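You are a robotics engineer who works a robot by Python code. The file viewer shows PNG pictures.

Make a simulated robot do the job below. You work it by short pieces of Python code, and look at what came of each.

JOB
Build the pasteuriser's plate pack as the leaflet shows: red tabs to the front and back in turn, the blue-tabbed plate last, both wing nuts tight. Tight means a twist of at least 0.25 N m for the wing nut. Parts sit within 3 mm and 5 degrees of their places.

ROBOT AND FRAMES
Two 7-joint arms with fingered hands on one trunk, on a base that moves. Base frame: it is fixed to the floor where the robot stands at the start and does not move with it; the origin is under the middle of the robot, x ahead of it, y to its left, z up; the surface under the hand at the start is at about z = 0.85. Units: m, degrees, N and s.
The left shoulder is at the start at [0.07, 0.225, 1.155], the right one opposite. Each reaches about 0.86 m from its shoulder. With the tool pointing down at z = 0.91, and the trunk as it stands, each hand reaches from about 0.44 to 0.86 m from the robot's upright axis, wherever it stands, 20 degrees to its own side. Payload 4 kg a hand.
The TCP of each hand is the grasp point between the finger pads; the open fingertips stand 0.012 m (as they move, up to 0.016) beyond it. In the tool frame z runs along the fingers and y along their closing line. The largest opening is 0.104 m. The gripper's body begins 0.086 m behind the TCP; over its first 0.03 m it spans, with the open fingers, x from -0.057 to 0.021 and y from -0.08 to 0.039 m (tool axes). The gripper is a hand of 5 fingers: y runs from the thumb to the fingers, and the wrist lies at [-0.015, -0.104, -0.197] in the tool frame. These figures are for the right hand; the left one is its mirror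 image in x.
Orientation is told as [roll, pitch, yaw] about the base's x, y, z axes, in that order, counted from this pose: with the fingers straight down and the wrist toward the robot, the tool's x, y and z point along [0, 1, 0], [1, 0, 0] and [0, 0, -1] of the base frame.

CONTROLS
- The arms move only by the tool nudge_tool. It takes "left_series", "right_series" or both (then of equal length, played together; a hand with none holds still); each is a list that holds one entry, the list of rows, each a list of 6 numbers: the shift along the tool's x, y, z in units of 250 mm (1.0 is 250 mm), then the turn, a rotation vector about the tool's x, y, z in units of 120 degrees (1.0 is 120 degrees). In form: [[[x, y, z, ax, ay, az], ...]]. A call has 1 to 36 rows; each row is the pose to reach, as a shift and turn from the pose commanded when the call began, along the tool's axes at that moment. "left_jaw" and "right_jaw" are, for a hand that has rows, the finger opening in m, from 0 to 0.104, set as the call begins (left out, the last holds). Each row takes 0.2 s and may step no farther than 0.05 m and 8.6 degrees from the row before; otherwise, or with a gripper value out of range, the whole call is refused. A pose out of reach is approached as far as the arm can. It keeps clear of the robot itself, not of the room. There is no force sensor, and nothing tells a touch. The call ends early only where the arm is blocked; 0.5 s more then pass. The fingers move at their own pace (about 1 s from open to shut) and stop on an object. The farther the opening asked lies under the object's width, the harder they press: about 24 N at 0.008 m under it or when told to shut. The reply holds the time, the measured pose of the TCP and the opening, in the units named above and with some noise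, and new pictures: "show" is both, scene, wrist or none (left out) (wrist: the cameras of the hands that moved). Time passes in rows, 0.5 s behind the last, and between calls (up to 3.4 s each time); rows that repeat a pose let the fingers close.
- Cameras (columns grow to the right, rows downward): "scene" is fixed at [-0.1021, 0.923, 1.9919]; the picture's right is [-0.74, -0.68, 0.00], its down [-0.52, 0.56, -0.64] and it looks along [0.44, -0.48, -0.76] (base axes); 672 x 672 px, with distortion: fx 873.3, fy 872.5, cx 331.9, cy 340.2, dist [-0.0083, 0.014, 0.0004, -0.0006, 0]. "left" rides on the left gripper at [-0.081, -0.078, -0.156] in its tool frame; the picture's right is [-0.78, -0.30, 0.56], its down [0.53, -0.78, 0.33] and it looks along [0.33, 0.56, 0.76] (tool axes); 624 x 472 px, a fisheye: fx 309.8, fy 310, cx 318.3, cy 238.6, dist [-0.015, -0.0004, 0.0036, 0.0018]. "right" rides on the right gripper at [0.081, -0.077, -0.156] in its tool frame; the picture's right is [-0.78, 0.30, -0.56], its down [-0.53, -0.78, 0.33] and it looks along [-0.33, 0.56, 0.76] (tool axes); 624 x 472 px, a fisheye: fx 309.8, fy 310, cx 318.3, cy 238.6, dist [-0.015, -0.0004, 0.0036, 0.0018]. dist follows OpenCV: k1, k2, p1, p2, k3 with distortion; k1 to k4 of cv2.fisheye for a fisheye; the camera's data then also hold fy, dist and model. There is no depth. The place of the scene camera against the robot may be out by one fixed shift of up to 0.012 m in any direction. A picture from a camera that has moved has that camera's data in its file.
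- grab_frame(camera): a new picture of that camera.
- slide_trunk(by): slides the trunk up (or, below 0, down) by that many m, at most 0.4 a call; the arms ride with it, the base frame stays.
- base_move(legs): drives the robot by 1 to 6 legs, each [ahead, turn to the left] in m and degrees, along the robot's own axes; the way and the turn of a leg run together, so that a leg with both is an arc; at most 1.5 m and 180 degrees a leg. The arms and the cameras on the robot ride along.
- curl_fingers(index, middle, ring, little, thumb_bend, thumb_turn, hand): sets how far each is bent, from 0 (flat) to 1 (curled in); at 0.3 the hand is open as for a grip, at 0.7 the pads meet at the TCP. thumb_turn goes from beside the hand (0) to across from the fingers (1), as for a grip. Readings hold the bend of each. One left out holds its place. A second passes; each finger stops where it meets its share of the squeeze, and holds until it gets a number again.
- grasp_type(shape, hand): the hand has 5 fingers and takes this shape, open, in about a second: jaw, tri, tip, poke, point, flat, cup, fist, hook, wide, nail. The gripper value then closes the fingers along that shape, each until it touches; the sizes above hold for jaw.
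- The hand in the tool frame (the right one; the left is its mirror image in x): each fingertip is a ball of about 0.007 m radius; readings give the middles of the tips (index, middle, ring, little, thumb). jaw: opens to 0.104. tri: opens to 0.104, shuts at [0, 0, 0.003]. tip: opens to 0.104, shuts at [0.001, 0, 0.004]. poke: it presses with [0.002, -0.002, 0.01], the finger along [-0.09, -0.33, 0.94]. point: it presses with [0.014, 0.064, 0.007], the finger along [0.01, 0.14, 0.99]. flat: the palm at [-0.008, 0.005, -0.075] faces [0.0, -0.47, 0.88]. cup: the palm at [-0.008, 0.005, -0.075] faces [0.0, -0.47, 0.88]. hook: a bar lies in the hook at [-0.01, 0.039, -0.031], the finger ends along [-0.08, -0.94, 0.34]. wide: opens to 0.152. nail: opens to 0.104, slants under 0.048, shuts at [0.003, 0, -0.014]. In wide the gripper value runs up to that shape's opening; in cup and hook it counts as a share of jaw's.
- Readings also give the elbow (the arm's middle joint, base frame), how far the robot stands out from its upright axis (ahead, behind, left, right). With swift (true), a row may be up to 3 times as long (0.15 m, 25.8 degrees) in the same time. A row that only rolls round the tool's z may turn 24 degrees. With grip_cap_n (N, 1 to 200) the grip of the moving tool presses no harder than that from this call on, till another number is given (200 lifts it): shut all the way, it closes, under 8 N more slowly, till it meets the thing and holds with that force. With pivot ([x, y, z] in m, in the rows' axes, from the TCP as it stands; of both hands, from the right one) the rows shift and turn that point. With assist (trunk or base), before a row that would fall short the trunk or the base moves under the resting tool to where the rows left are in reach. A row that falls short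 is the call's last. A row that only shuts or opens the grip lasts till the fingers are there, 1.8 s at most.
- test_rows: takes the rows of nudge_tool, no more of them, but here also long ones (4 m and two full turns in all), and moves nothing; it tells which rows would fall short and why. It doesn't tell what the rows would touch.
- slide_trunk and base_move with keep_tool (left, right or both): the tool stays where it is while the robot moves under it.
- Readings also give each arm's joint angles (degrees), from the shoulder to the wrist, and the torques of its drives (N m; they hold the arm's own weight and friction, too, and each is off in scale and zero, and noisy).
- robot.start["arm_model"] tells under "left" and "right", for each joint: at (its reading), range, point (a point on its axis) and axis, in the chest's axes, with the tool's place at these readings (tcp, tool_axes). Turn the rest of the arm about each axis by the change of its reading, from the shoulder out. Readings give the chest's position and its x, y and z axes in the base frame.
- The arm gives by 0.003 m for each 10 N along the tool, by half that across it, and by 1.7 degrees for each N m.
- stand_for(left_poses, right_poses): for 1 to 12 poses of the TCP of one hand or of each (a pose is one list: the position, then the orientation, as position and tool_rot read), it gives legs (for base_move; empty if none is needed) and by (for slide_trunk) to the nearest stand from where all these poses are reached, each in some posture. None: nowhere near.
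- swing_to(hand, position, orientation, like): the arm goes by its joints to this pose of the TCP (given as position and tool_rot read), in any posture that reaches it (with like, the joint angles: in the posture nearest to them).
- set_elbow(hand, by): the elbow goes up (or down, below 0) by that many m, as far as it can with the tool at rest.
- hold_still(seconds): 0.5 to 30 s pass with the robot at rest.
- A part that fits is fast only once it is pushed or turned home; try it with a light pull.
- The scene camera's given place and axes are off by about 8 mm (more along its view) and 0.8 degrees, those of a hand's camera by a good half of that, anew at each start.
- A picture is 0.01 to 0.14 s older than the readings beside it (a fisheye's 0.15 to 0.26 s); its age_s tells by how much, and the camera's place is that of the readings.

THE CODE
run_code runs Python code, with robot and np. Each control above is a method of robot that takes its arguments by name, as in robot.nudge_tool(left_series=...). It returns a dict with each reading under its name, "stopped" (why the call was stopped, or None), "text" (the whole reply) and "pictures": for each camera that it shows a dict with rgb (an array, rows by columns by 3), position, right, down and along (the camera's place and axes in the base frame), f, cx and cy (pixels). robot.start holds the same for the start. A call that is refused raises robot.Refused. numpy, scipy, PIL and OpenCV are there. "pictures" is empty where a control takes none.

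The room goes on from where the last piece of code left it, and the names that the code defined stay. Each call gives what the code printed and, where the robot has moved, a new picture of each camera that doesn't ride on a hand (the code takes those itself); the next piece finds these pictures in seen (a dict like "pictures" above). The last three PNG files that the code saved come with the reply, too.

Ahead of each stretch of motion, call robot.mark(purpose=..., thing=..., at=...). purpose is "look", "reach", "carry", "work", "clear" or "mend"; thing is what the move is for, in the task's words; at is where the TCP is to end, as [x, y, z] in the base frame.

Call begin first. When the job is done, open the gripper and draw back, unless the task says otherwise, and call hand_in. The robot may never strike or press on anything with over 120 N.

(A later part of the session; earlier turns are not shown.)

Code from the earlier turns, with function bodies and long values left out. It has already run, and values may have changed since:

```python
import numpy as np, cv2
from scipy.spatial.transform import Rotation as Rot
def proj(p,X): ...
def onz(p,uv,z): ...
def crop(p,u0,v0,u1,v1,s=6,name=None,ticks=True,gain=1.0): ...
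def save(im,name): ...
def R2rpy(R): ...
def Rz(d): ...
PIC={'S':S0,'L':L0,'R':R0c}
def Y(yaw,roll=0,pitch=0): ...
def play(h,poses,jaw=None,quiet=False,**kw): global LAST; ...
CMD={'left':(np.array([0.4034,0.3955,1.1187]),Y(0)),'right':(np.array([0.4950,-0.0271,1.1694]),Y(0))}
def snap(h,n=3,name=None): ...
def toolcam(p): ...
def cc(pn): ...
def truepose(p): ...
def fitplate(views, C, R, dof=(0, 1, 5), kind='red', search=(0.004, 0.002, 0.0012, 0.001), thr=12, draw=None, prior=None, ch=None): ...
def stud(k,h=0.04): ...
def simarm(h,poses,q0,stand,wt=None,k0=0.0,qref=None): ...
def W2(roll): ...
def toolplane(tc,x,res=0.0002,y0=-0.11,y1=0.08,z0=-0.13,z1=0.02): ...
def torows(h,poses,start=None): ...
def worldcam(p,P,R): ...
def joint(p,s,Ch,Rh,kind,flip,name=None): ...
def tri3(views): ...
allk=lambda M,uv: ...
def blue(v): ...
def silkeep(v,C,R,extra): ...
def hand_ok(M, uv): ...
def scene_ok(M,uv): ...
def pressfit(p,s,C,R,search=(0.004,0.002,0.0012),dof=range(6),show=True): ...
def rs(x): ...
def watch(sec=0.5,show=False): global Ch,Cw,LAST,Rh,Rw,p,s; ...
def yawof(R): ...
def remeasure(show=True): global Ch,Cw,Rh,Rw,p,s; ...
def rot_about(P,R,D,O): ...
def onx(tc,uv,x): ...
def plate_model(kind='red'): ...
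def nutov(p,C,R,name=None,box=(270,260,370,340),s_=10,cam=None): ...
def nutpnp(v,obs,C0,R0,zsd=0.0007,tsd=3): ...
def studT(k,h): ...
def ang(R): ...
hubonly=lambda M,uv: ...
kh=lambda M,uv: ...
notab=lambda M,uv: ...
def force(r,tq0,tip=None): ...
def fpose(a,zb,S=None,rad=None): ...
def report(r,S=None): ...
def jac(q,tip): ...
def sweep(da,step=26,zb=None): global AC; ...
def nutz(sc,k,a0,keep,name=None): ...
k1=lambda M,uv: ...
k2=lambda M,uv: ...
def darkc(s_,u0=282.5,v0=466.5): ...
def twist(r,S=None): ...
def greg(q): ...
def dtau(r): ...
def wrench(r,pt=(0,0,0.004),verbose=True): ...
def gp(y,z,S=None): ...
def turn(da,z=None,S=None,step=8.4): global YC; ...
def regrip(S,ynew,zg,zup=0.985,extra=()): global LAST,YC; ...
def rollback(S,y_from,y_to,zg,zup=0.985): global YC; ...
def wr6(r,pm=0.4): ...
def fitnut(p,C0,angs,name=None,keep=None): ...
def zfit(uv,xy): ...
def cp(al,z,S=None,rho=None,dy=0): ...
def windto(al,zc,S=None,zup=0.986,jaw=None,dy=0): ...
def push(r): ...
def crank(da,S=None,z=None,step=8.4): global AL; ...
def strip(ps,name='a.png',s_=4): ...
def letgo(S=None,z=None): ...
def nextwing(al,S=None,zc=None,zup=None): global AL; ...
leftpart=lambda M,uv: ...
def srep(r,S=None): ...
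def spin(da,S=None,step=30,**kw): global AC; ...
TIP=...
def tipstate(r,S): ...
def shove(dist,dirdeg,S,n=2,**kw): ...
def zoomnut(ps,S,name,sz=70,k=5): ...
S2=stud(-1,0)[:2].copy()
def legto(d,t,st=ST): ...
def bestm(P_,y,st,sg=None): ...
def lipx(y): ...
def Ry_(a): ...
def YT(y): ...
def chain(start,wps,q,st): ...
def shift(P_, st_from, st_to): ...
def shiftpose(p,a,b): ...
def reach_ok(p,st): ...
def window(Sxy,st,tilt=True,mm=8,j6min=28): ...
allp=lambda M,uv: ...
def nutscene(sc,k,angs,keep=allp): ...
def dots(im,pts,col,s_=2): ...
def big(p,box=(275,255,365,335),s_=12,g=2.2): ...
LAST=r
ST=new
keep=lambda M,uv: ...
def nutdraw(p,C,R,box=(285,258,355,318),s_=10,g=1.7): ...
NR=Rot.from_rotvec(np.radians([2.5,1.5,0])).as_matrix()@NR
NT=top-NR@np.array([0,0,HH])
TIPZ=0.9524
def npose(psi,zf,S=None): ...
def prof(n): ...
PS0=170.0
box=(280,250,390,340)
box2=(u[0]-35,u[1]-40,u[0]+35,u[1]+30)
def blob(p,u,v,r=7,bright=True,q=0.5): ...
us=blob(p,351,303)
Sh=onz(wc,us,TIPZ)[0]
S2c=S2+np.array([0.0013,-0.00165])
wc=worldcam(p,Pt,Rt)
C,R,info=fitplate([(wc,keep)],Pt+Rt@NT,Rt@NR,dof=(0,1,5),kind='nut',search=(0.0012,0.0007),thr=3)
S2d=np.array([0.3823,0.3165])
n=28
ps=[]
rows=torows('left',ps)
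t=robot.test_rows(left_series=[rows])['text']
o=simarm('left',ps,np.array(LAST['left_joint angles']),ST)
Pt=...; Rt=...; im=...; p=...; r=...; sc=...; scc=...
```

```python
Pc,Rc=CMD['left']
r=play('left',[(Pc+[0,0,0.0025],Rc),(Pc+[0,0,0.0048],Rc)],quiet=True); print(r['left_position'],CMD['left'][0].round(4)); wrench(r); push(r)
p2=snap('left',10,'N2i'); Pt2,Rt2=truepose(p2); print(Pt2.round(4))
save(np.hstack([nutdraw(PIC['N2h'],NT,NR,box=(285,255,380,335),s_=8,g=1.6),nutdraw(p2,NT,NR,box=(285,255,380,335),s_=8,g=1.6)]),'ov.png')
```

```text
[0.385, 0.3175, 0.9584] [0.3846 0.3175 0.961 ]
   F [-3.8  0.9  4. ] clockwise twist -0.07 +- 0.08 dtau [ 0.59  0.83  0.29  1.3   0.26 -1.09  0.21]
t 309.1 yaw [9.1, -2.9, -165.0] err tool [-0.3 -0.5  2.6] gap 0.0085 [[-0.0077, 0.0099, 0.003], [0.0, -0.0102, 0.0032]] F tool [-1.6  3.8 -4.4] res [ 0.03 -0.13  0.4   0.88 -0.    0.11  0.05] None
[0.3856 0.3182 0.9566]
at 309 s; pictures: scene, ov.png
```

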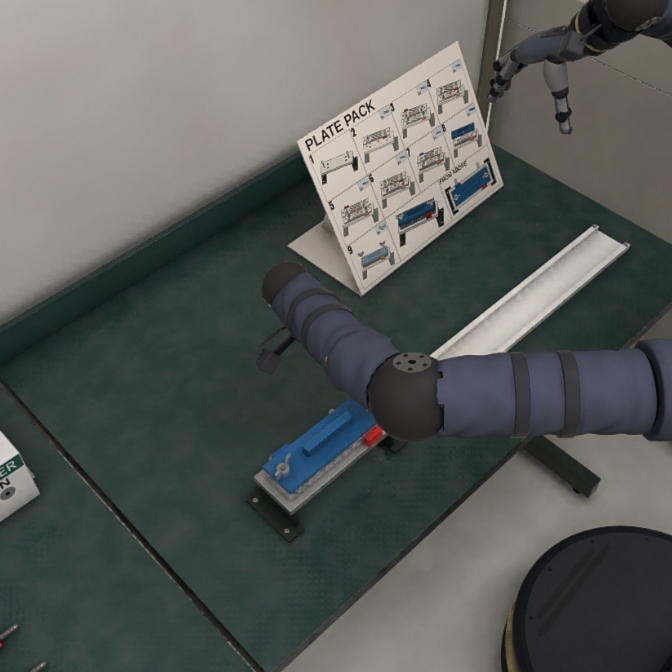

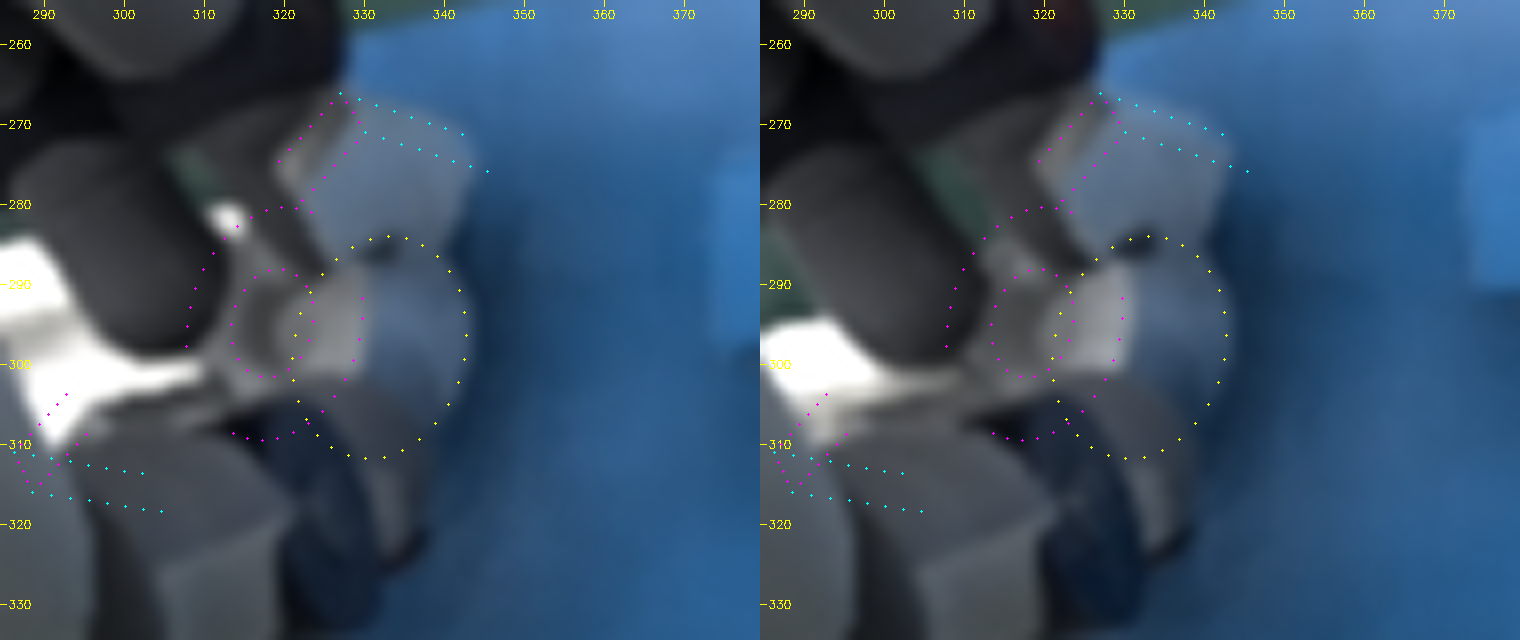

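```python
ims=[]
S10=cc(PIC['S10'])
cands=[onz(S10,(331,410.6),z)[0] for z in (0.92,0.93,0.94,0.95)]; print(np.round(cands,4))
for k in ('N2i','N2f'):
    q_=PIC[k]; P_,R_=truepose(q_); w_=worldcam(q_,P_,R_)
    im=crop(q_,300,150,520,400,3,gain=1.4)
    for c,col in zip(cands,[(255,0,0),(255,255,0),(0,255,0),(255,0,255)]):
        a=proj(w_,c[None])[0]; print(k,a.round(1)); cv2.circle(im,(int((a[0]-300+0.5)*3),int((a[1]-150+0.5)*3)),2,col,-1)
    ims.append(im)
save(np.hstack(ims),'ov.png')
```

```text
[[0.4254 0.3535 0.92  ]
 [0.4204 0.3587 0.93  ]
 [0.4154 0.3639 0.94  ]
 [0.4105 0.3692 0.95  ]]
N2i [409.3 353.6]
N2i [408.5 343.8]
N2i [407.5 332.8]
N2i [406.3 320.4]
N2f [377.7 235.2]
N2f [363.3 233.5]
N2f [348.4 231.9]
N2f [333.1 230.2]
at 309 s; pictures: ov.png
```

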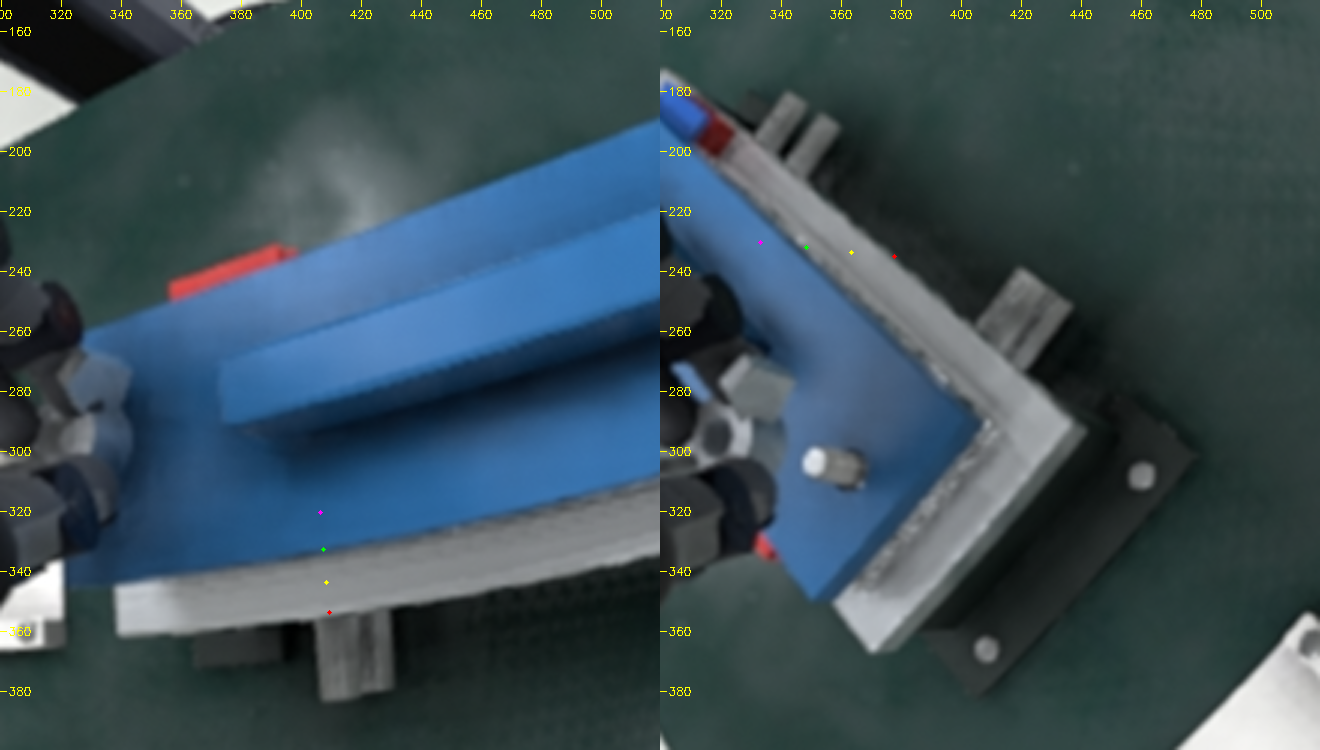

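```python
wc=worldcam(p2,Pt2,Rt2)
C,R,info=fitplate([(wc,keep)],Pt2+Rt2@NT,Rt2@NR,dof=(0,1,5),kind='nut',search=(0.0012,0.0007),thr=3); print('nut',C.round(4),round(ang(R),1),info['n'],info['med'])
S2e=np.array([0.3825,0.3168]); RS=Y(-158); AC=172.0; ZB=0.9662-0.0055
Pn=Pc+[0,0,0.0015]
r=play('left',[(Pn,Rc)]*3,jaw=0.034,quiet=True); print(r['time'],r['left_finger_gap'],[r['left_fingertips'][i] for i in (0,1,4)])
if r['left_finger_gap']<0.026: r=play('left',[(Pn,Rc)],quiet=True); print(r['left_finger_gap'])
Ps=fpose(AC,ZB,S2e)[0]; Pup=np.array([Ps[0],Ps[1],0.99])
Rm=Rc@Rot.from_rotvec(Rot.from_matrix(Rc.T@RS).as_rotvec()*0.5).as_matrix()
ps=[(Pn+[0,0,0.011],Rc),(Pn+[0,0,0.024],Rc),((Pn+Pup)/2*[1,1,0]+[0,0,0.989],Rm),(Pup,RS)]
print(robot.test_rows(left_series=[torows('left',ps+[fpose(a,ZB,S2e) for a in range(172,-200,-30)])])['text'][:60])
robot.mark(purpose='reach',thing='wing of the second wing nut',at=[float(a) for a in Ps.round(3)])
r=play('left',ps,quiet=True); print(r['time'],r['left_position'],r['left_tool_rot'],r['left_joint angles'],r['stopped'])
r=robot.grasp_type(shape='tip',hand='left'); LAST=r
p=snap('left',8,'N2j'); Pt,Rt=truepose(p); wc=worldcam(p,Pt,Rt)
best=None
for a in range(-80,-39,10):
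    C,R,info=fitplate([(wc,lambda M,uv:uv[:,0]>295)],np.r_[S2e,0.9437],Rz(a),dof=(0,1,5),kind='nut',search=(0.003,0.002,0.0012,0.0007),thr=4); print(a,C.round(4),round(ang(R),1),info['n'],info['med'])
    if best is None or info['n']>best[0]: best=(info['n'],C,R)
u=proj(wc,best[1][None])[0].astype(int)
save(nutdraw(p,Rt.T@(best[1]-Pt),Rt.T@best[2],box=(u[0]-60,u[1]-50,u[0]+45,u[1]+45),s_=10,g=1.5),'ov.png')
```

```text
nut [0.3834 0.3183 0.9434] -70.4 30 0.17
310.1 0.0288 [[-0.0078, 0.0217, 0.0041], [0.0093, 0.0232, 0.0038], [0.0001, -0.0243, 0.003]]
every row is in reach
left fingertips at the last pose, as n
311.5 [0.3915, 0.3302, 0.9902] [0.2, -0.3, -158.2] [91.7, 46.1, -107.9, 69.6, 122.8, -102.1, -136.7] None
-80 [0.3823 0.3181 0.9437] -81.2 44 0.1
-70 [0.3823 0.3181 0.9437] -55.7 65 0.12
-60 [0.3823 0.3181 0.9437] -55.7 65 0.12
-50 [0.3823 0.3181 0.9437] -55.7 65 0.12
-40 [0.3823 0.3181 0.9437] -55.7 65 0.12
at 313 s; pictures: scene, ov.png
```

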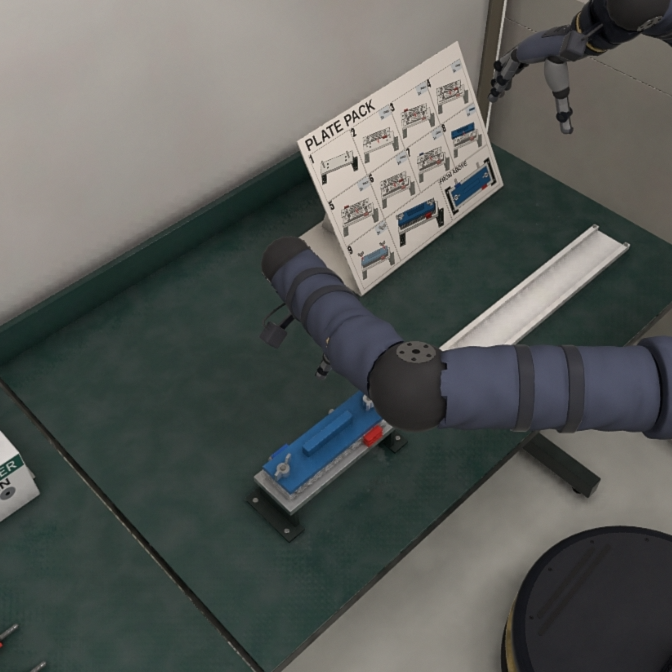

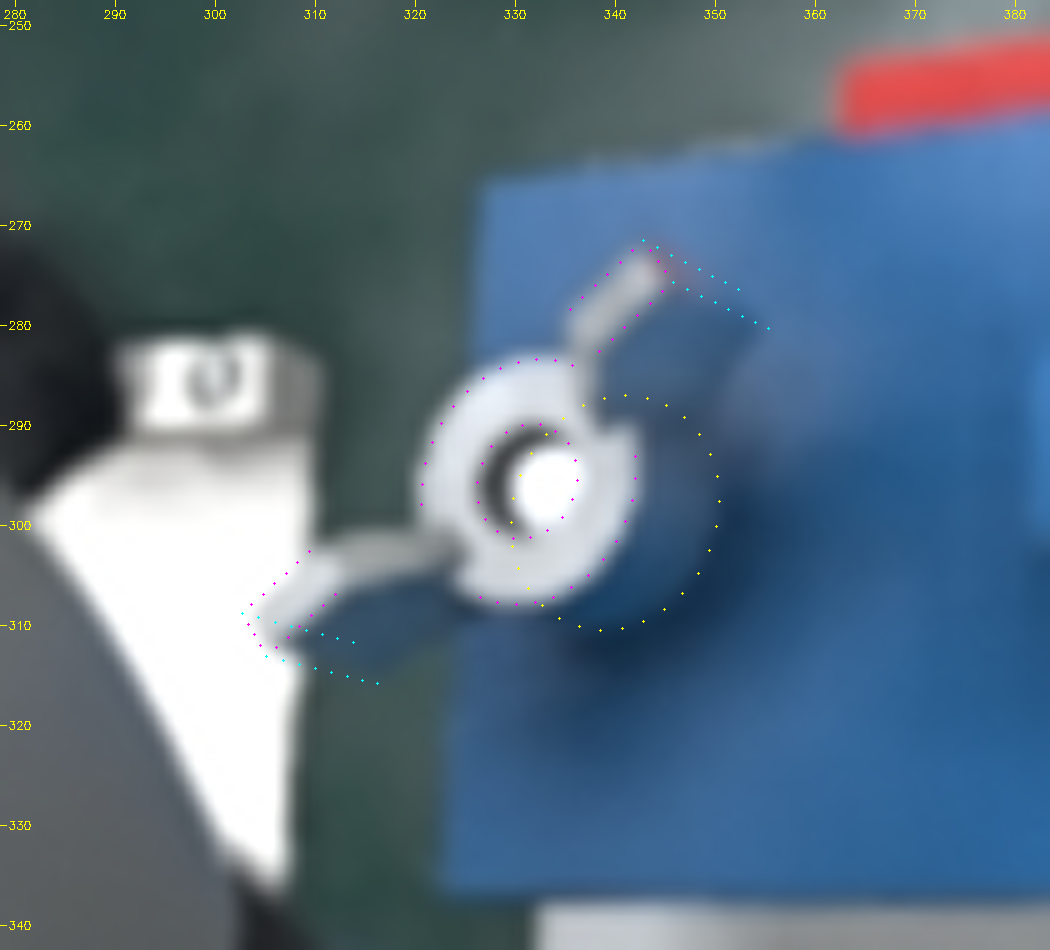

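```python
S2e=np.array([0.3822,0.3172]); PICS=[]
Ps=fpose(AC,ZB,S2e)[0]
ps=[(Ps+[0,0,z],RS) for z in (0.026,0.021,0.014,0.006,0.001,0.0)]
r=play('left',ps,jaw=0.04,grip_cap_n=12,quiet=True); print(r['left_fingertips'][0],r['left_finger_gap']); f_,g_=srep(r,S2e)
def spin2(da,S,step=30,dz=True):
    global AC,ZB
    n=int(np.ceil(da/step)); ps=[]
    for i in range(1,n+1): ps.append(fpose(AC-da*i/n,ZB-0.00125*da*i/n/360,S))
    AC-=da; ZB-=0.00125*da/360
    r=play('left',ps,quiet=True); return srep(r,S)
if g_<0.003 and not r['stopped']:
    robot.mark(purpose='work',thing='second wing nut',at=[float(a) for a in fpose(AC-900,ZB-0.003,S2e)[0].round(3)])
    spin2(900,S2e)
    p=snap('left',6); zoomnut([PICS[0],p],S2e,'z.png')
```

```text
[0.0006, 0.0267, 0.0042] 0.0404
t 317.3 cmd 172 tip angle 170 r 14.1 z 0.96 give [ 0.6 -0.1  0.6] push -0.1 F [ 0.1 -0.1 -0.4] None
t 323.7 cmd -8 tip angle 24 r 14.5 z 0.9574 give [-2.  -1.1  0.6] push 6.0 F [ 2.5 -5.5 -2.4] None
at 324 s; pictures: scene, z.png
```

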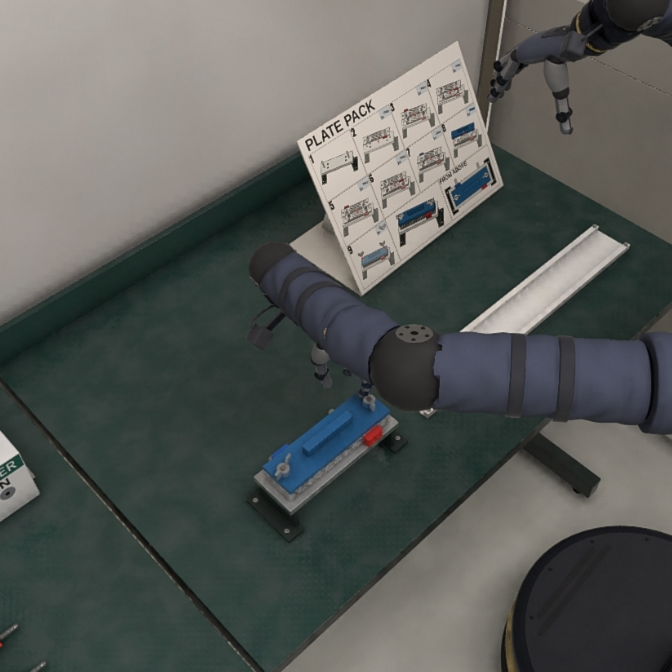

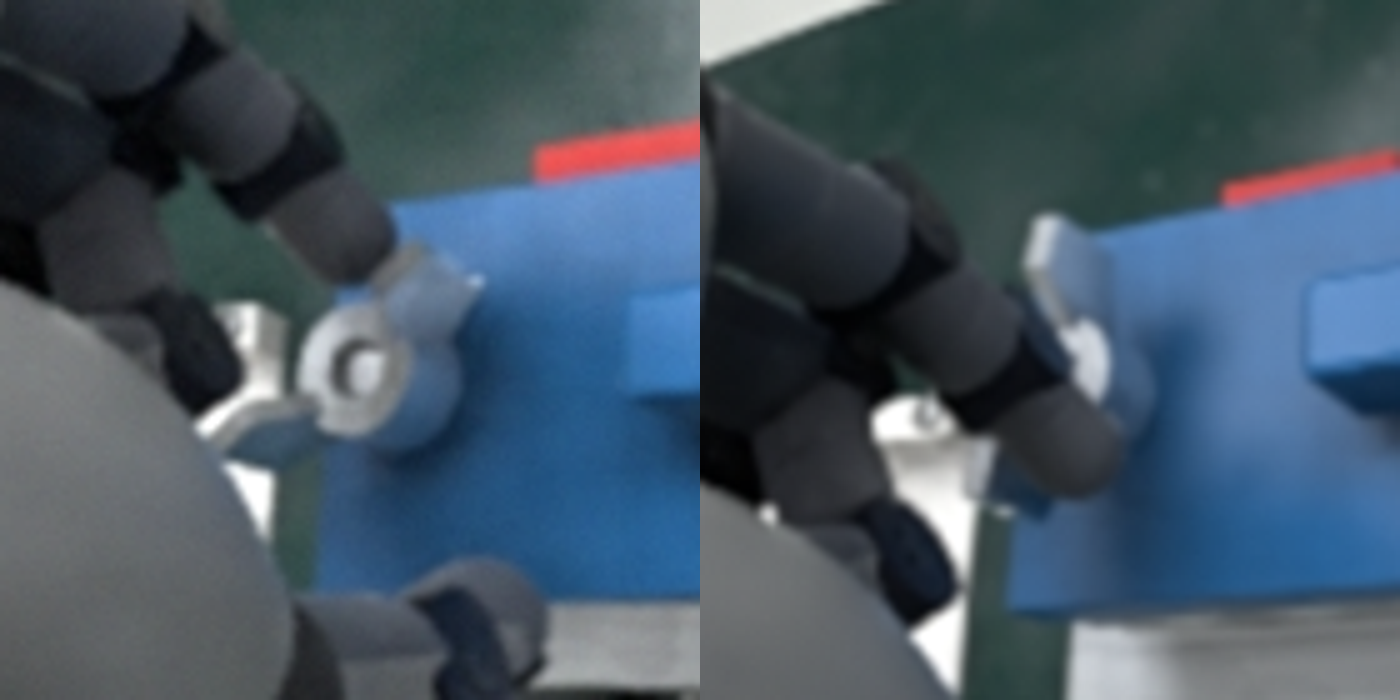

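```python
sc=snap('scene',12); scc=cc(sc)
def nutscene2(scc,k,angs,z0s=(-0.010,-0.012,-0.014),keep=allp,name=None):
    b=None
    for z0 in z0s:
        for a in angs:
            try: C,R,info=fitplate([(scc,keep)],stud(k,0.042+z0),Rz(a),dof=(2,5),kind='nut',search=(0.0012,0.0008),thr=6)
            except Exception: continue
            s_=info['n']/(info['med']+0.3)
            if b is None or s_>b[0]: b=(s_,C,R,info)
    print('foot vs tip mm',round((b[1][2]-stud(k,0.042)[2])*1000,2),'wings',round(ang(b[2]),1),b[3]['n'],b[3]['med'])
    if name:
        u=proj(scc,b[1][None])[0].astype(int); bx=(u[0]-25,u[1]-30,u[0]+25,u[1]+20); im=crop(scc,*bx,16,gain=1.5)
        th=np.radians(np.arange(0,360,15))
        for pts,col in ((plate_model('nut')[0],(255,0,255)),(np.c_[0.009*np.cos(th),0.009*np.sin(th),0*th],(255,255,0))):
            for a in proj(scc,b[1]+pts@b[2].T): cv2.circle(im,(int((a[0]-bx[0]+0.5)*16),int((a[1]-bx[1]+0.5)*16)),1,col,-1)
        save(im,name)
    return b
bb=nutscene2(scc,-1,(-20,-10,0,10),name='sv.png'); bb1=nutscene2(scc,1,(100,110),z0s=(-0.014,))
tipstate(LAST,S2e)
```

```text
foot vs tip mm -11.22 wings -13.0 62 0.11
foot vs tip mm -14.0 wings 104.8 78 0.08
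t 323.7 tip angle 24.0 r 14.5 z 0.9574 give [-2.  -1.1  0.6] arm err [-1.8  5.5  0.3] F [ 2.5 -5.5 -2.4] twist 0.088 res [ 0.13 -2.29  0.33  0.93 -0.12 -0.05  0.01] None
at 324 s; pictures: sv.png
```

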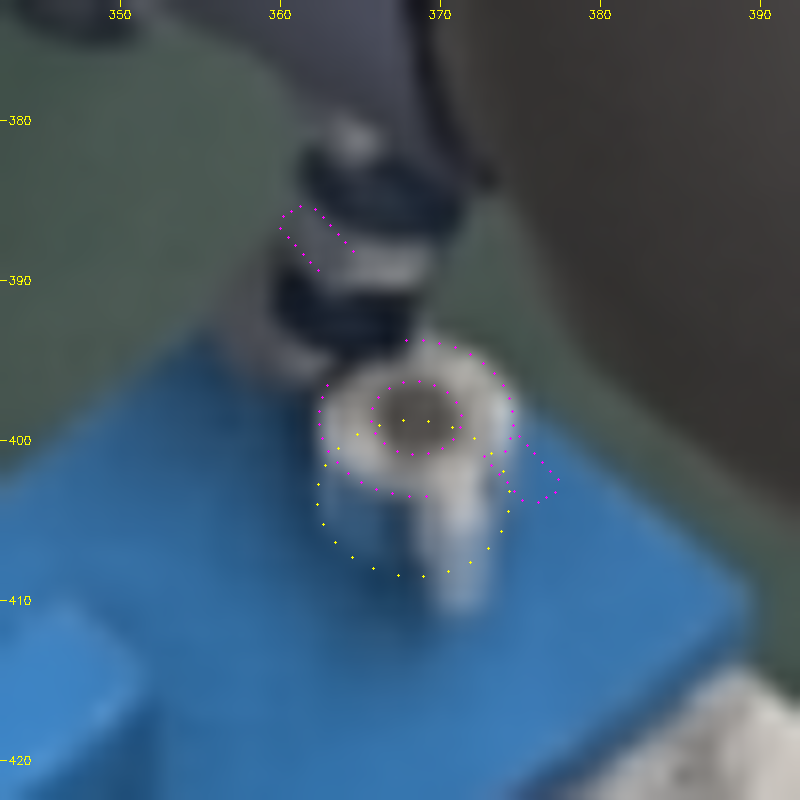

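```python
ZB+=0.0008
f_,g_=spin2(510,S2e); tipstate(LAST,S2e)
sc=snap('scene',10); scc=cc(sc); bb=nutscene2(scc,-1,range(0,180,15),z0s=(-0.013,),name='sv.png')
p=snap('left',6); zoomnut([p],S2e,'z.png')
```

```text
t 328.0 cmd -158 tip angle -156 r 23.2 z 0.9569 give [ 1.1  7.7 -0.5] push -0.1 F [ 0.2 -0.   0. ] None
t 328.0 tip angle -156.3 r 23.2 z 0.9569 give [ 1.1  7.7 -0.5] arm err [-0.6  0.2 -0.3] F [ 0.2 -0.   0. ] twist -0.002 res [ 0.01 -0.76 -0.09 -0.21 -0.   -0.05 -0.03] None
foot vs tip mm -12.55 wings 147.1 46 0.13
at 328 s; pictures: scene, sv.png, z.png
```

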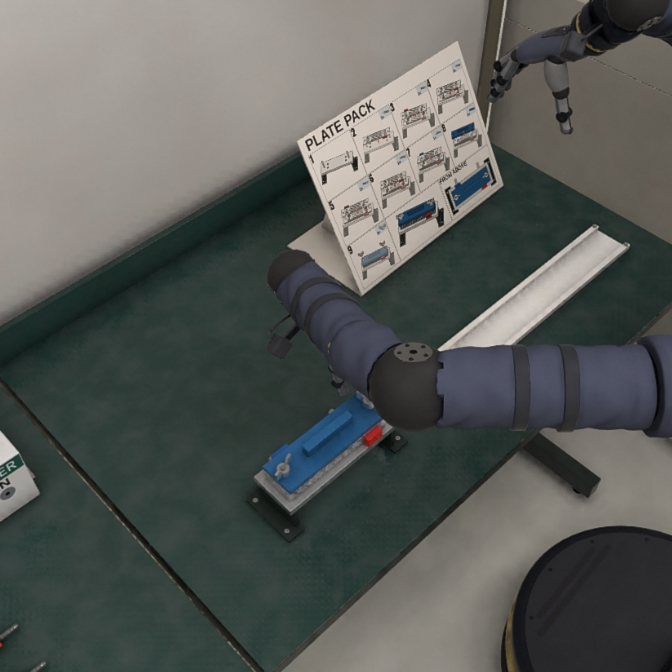

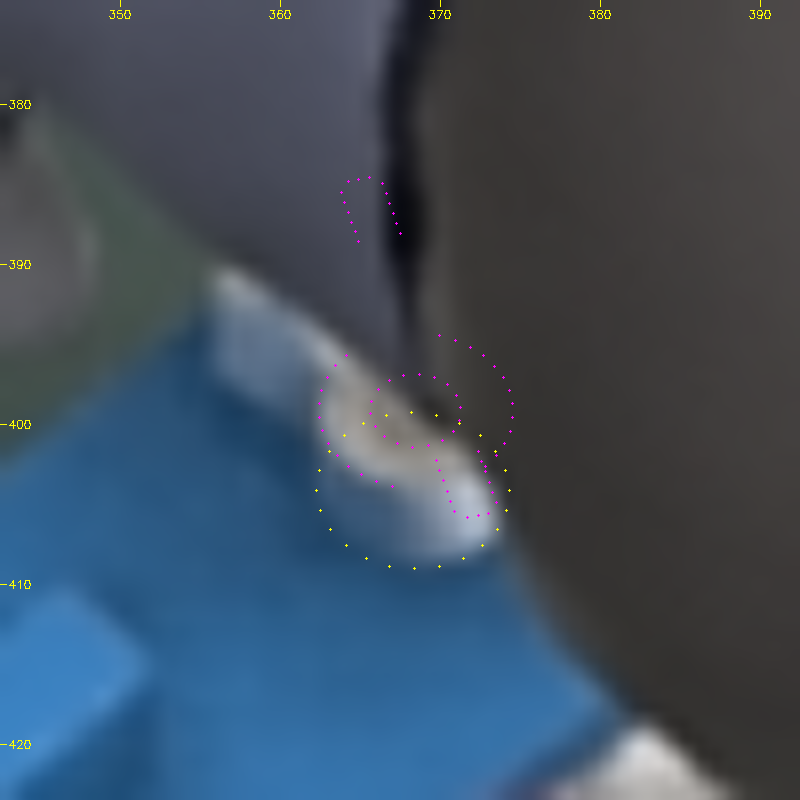

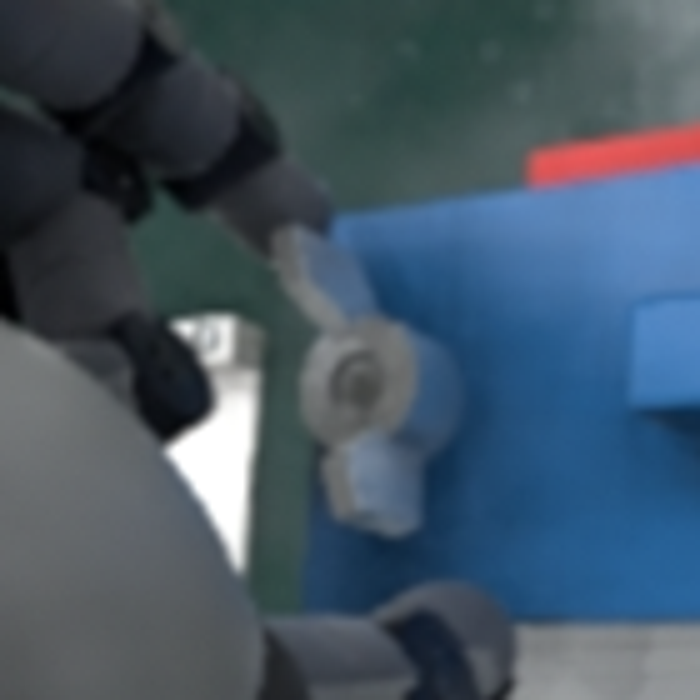

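```python
def handnut(p,S,zf,angs,name=None,keep=lambda M,uv:uv[:,0]>290):
    Pt,Rt=truepose(p); wc=worldcam(p,Pt,Rt); best=None
    for a in angs:
        try: C,R,info=fitplate([(wc,keep)],np.r_[S,zf],Rz(a),dof=(0,1,5),kind='nut',search=(0.002,0.0012,0.0007),thr=4)
        except Exception: continue
        if best is None or info['n']>best[0]: best=(info['n'],C,R)
    print('nut',best[1].round(4),'wings',round(ang(best[2])%180,1),best[0])
    if name:
        u=proj(wc,best[1][None])[0].astype(int)
        save(nutdraw(p,Rt.T@(best[1]-Pt),Rt.T@best[2],box=(u[0]-60,u[1]-55,u[0]+40,u[1]+45),s_=9,g=1.5),name)
    return best[1],ang(best[2])%180
p=snap('left',8); handnut(p,S2e,0.9398,range(-10,41,8),'ov.png')
print(LAST['left_finger_gap'],LAST['left_fingertips'],LAST['left_bend'],AC,ZB)
```

```text
nut [0.3835 0.3151 0.9398] wings 15.9 69
0.0474 [[0.0011, 0.0345, 0.0031], [0.0089, -0.0044, -0.0474], [0.0249, -0.0063, -0.0551], [0.0373, -0.0077, -0.0614], [-0.0004, -0.028, 0.0025]] [0.49, 0.93, 0.95, 0.96, 0.53, 1.0] -1238.0 0.9566041666666666
at 328 s; pictures: ov.png
```

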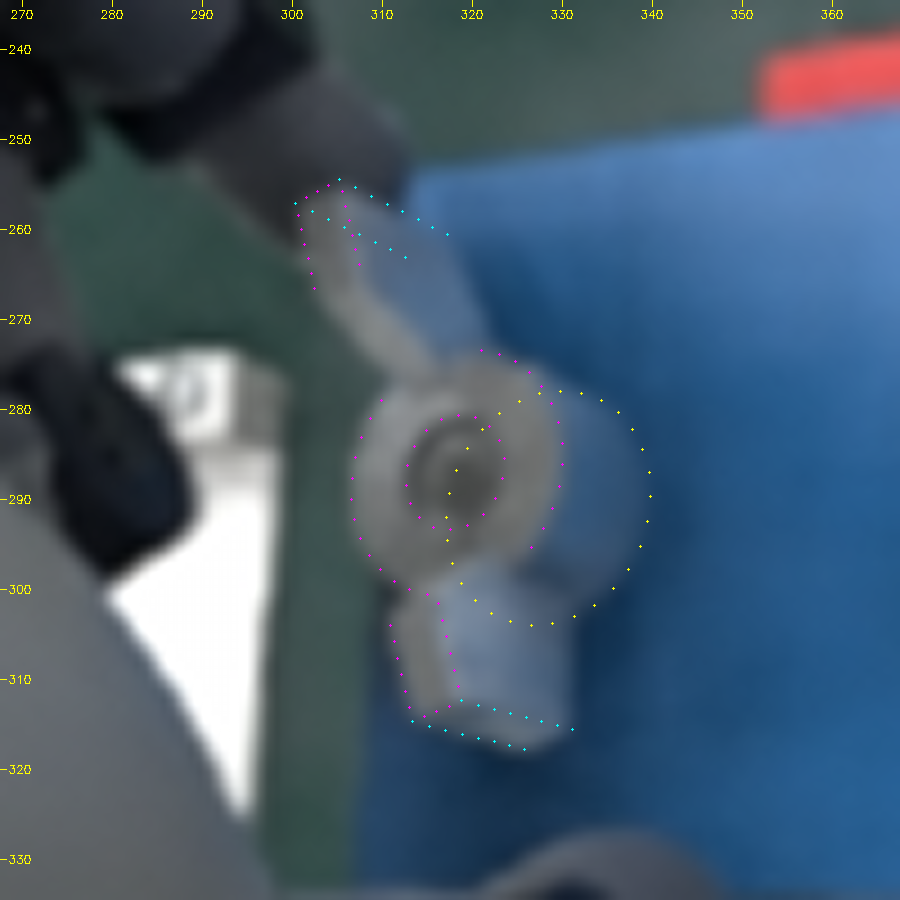

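```python
robot.mark(purpose='mend',thing='wing of the second wing nut',at=[float(a) for a in fpose(245,ZB,S2e)[0].round(3)])
ZB=0.9563
ps=[fpose(a,ZB,S2e) for a in (222,240,246,246)]; AC=246.0
r=play('left',ps,jaw=0.04,grip_cap_n=40,quiet=True); print(r['left_finger_gap']); tipstate(r,S2e); PICS=[snap('left',4)]
tip=np.array(r['left_fingertips'][0])
if abs(tip[1]-TIP[1])<0.002:
    robot.mark(purpose='work',thing='second wing nut',at=[float(a) for a in fpose(AC-240,ZB,S2e)[0].round(3)])
    spin2(240,S2e); tipstate(LAST,S2e); PICS.append(snap('left',4))
zoomnut([PICS[0],PICS[-1]],S2e,'z.png')
```

```text
0.0398
t 329.3 tip angle -113.0 r 14.2 z 0.955 give [ 0.2 -0.8  0.2] arm err [-0.3  0.4 -1.1] F [ 0.1 -0.1 -0.6] twist -0.001 res [ 0.07 -0.76 -0.18 -0.21 -0.01 -0.06 -0.03] None
t 331.4 cmd 6 tip angle 26 r 20.1 z 0.9546 give [-1.1 -5.2 -0.5] push 3.3 F [ 2.1 -2.7 -0.8] None
t 331.4 tip angle 26.3 r 20.1 z 0.9546 give [-1.1 -5.2 -0.5] arm err [-1.3  4.3 -1.4] F [ 2.1 -2.7 -0.8] twist 0.067 res [ 0.17 -0.42  0.08  0.64 -0.04  0.01  0.01] None
at 331 s; pictures: scene, z.png
```

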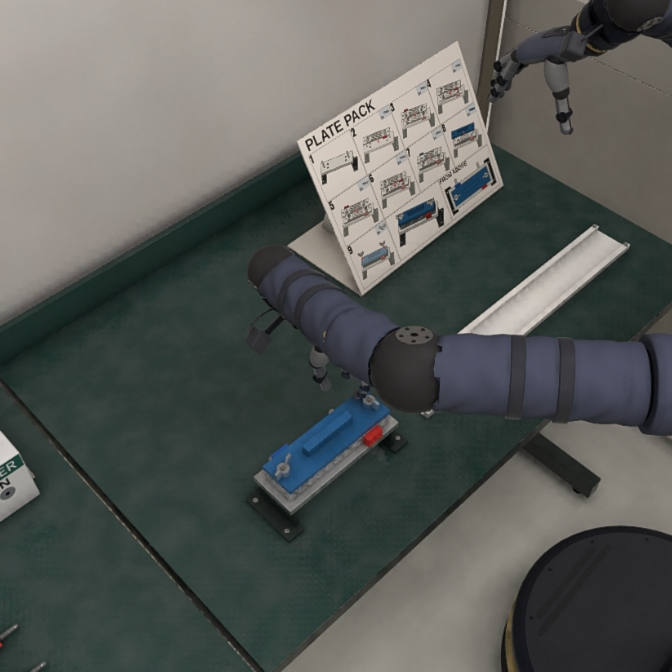

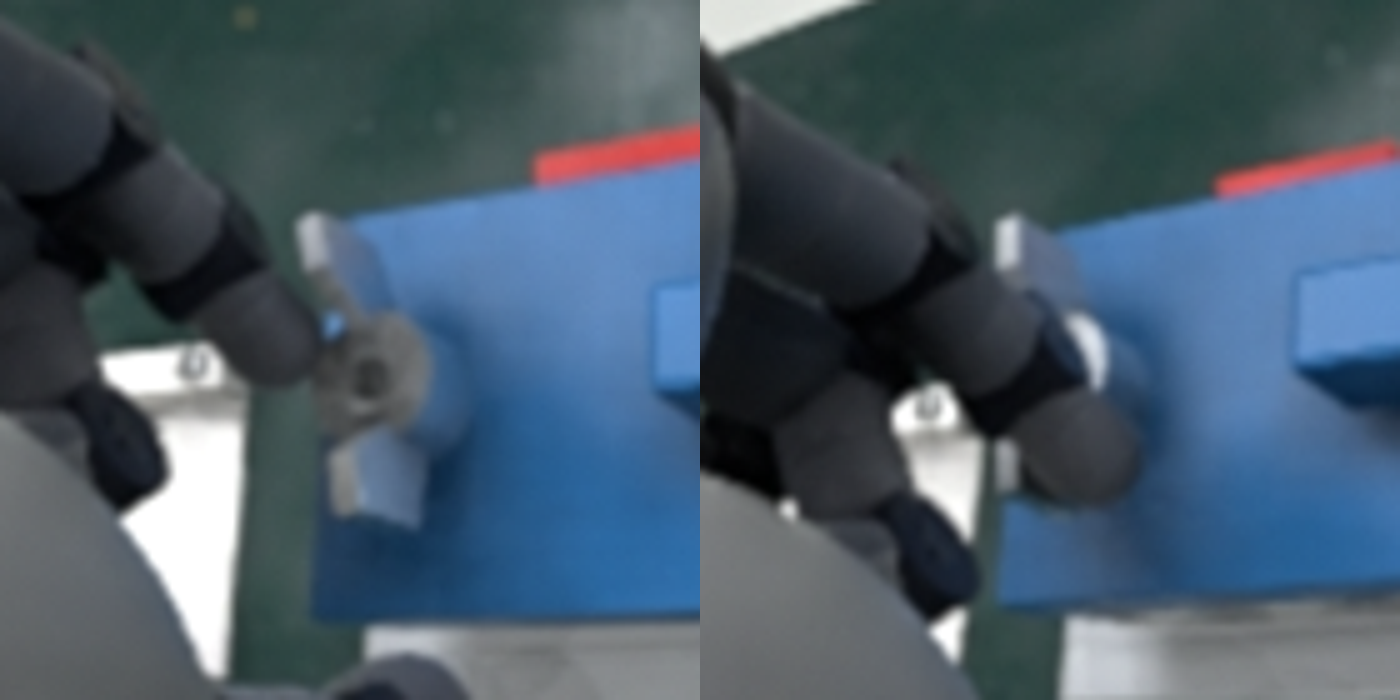

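```python
RAD=0.0125; ZB=0.9572
spin2(120,S2e,step=24); tipstate(LAST,S2e); p=snap('left',8); PICS.append(p)
handnut(p,S2e,0.9390,range(10,100,10),'ov.png')
```

```text
t 332.9 cmd -114 tip angle -118 r 14.2 z 0.9573 give [0.7 4.2 1. ] push 2.4 F [-2.3  0.7 -1.3] None
t 332.9 tip angle -117.8 r 14.2 z 0.9573 give [0.7 4.2 1. ] arm err [2.  1.2 1.5] F [-2.3  0.7 -1.3] twist 0.034 res [ 0.48  0.75 -0.55  0.33  0.02  0.1   0.05] None
nut [0.3795 0.3187 0.939 ] wings 85.4 43
at 333 s; pictures: scene, ov.png
```

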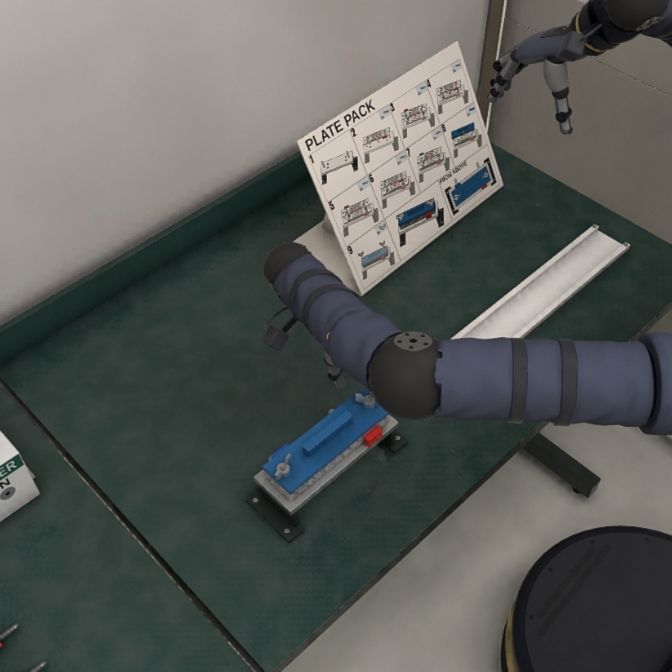

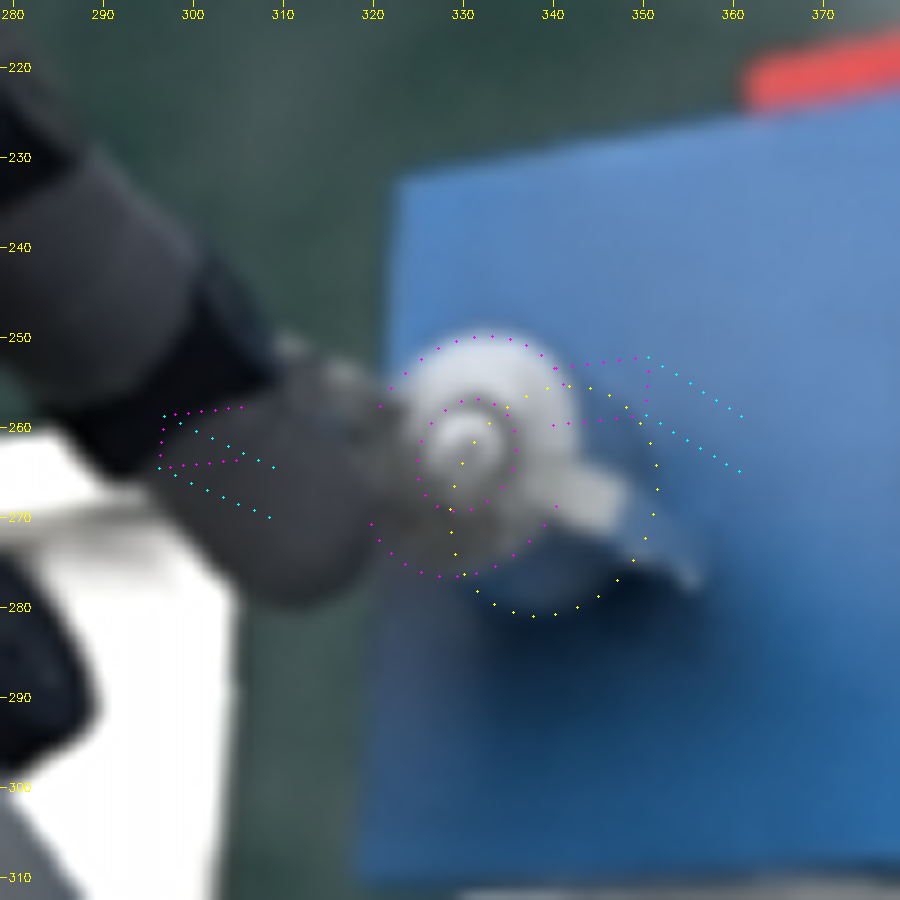

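```python
g=robot.grab_frame(camera='left'); print([k for k in g]); print(g['text'][:900])
p=snap('left',8); tc=toolcam(p); Pt,Rt=truepose(p); print(Pt.round(4),CMD['left'][0].round(4))
C,a_=handnut(p,S2e,0.9390,range(0,100,8))
im=nutdraw(p,Rt.T@(C-Pt),Rt.T@Rz(a_),box=(270,215,370,315),s_=9,g=1.5)
for t_,col in ((np.array(LAST['left_fingertips'][0]),(255,0,0)),(TIP,(0,255,0))):
    a=proj(tc,t_[None])[0]; print(a); cv2.circle(im,(int((a[0]-270+0.5)*9),int((a[1]-215+0.5)*9)),int(7*1.5*9),col,1)
save(im,'ov.png')
sc=snap('scene',10); scc=cc(sc); bb=nutscene2(scc,-1,range(0,90,10),z0s=(-0.0135,),name='sv.png')
```

```text
['stopped', 'text', 'taken', 'pictures']
taken
[0.4041 0.3168 0.9612] [0.402  0.3158 0.9604]
nut [0.3795 0.3187 0.939 ] wings 86.0 44
[307.94691751 259.06771025]
[309.70374185 263.23521678]
foot vs tip mm -13.39 wings 33.9 57 0.11
at 333 s; pictures: ov.png, sv.png
```

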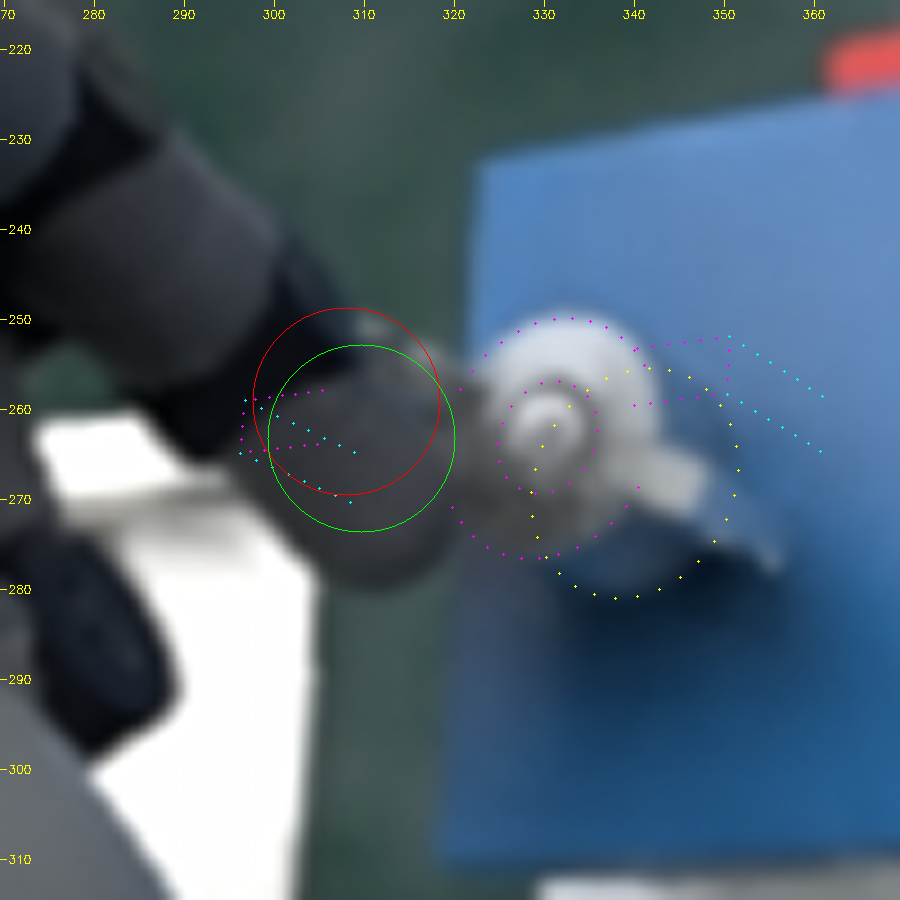

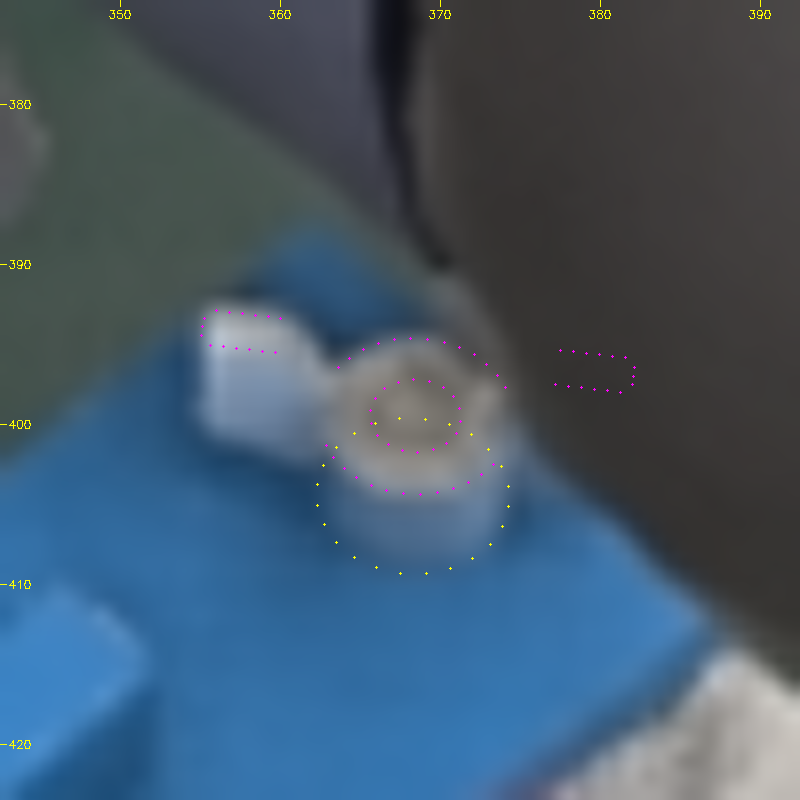

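```python
RAD=0.0135
spin2(100,S2e,step=20); tq,d,F=tipstate(LAST,S2e)
sc=snap('scene',8); scc=cc(sc); bb=nutscene2(scc,-1,range(90,180,10),z0s=(-0.0137,),name='sv.png')
```

```text
t 334.4 cmd 146 tip angle 170 r 19.0 z 0.9574 give [ 0.1  5.2 -0.1] push 4.8 F [2.3 4.4 0.4] None
t 334.4 tip angle 169.5 r 19.0 z 0.9574 give [ 0.1  5.2 -0.1] arm err [-2.8 -2.   0.8] F [2.3 4.4 0.4] twist 0.091 res [-0.19  0.75 -0.25 -0.95  0.07  0.05  0.03] None
foot vs tip mm -13.97 wings 143.6 47 0.11
at 334 s; pictures: scene, sv.png
```

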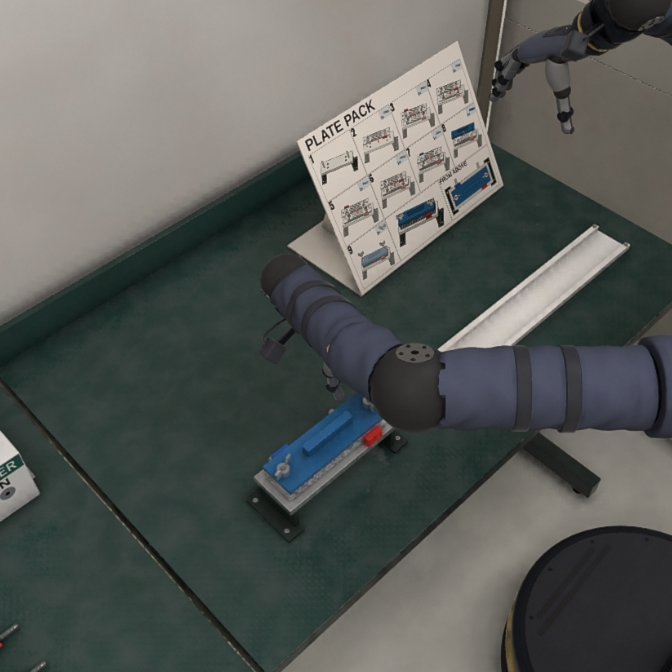

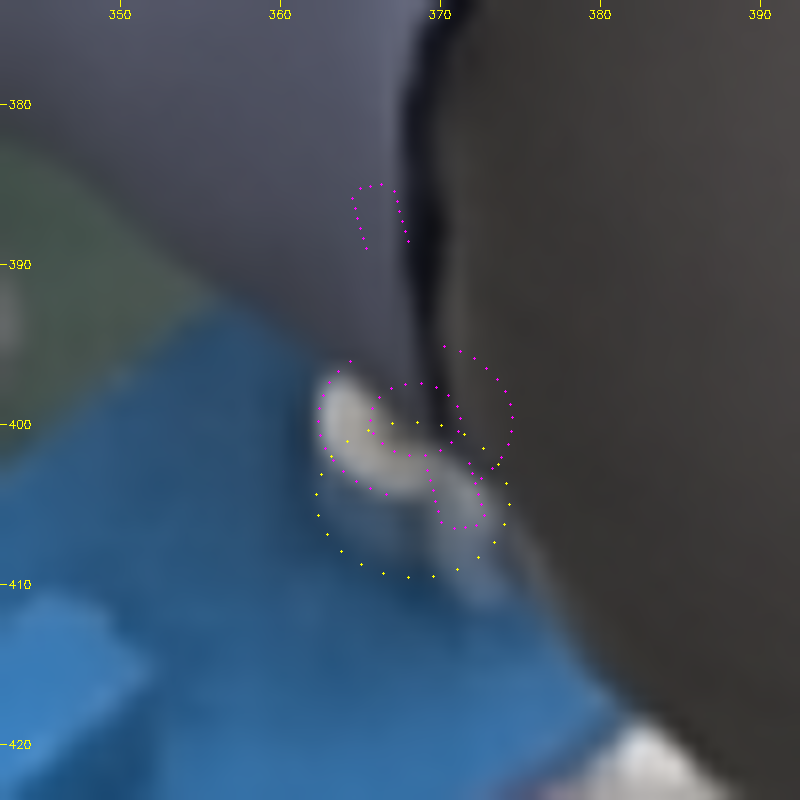

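```python
def stepto(S,tq_goal,maxn=4,dist=0.007):
    r=LAST
    tq,d,F=tipstate(r,S)
    for i in range(maxn):
        if tq>=tq_goal: break
        a=np.degrees(np.arctan2(d[1],d[0])); rr=np.linalg.norm(d)*1000
        dirn=a-90-12-np.clip((rr-15.5)*7,-15,30)
        ds=float(np.clip((tq_goal-tq)/0.018*0.001+0.002,0.004,dist))
        print('  push',round(ds*1000,1),'mm toward',round(dirn)); tq,d,F=shove(ds,dirn,S)
        if LAST['stopped'] or np.linalg.norm(d)>0.021: break
    return tq
PICS=[]
stepto(S2e,0.37,maxn=2,dist=0.008)
sc=snap('scene',8); scc=cc(sc); bb=nutscene2(scc,-1,range(70,160,10),z0s=(-0.014,),name='sv.png')
zoomnut(PICS[-2:],S2e,'z.png')
```

```text
t 334.4 tip angle 169.5 r 19.0 z 0.9574 give [ 0.1  5.2 -0.1] arm err [-2.8 -2.   0.8] F [2.3 4.4 0.4] twist 0.091 res [-0.19  0.75 -0.25 -0.95  0.07  0.05  0.03] None
  push 8.0 mm toward 43
t 335.3 tip angle 151.0 r 16.9 z 0.9571 give [0.5 5.5 0.3] arm err [-4.6 -2.2  0.8] F [8.  5.2 0.1] twist 0.142 res [-0.57  1.23 -0.13 -1.71  0.11 -0.02 -0.03] None
  push 8.0 mm toward 39
t 336.2 tip angle 138.9 r 16.8 z 0.9567 give [-0.4  6.5  0.6] arm err [-7.4 -4.9  0.6] F [12.4  7.2  0.6] twist 0.229 res [-0.64  2.2  -0.26 -2.17  0.16  0.09  0.05] None
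foot vs tip mm -13.97 wings 105.6 44 0.1
at 336 s; pictures: scene, sv.png, z.png
```

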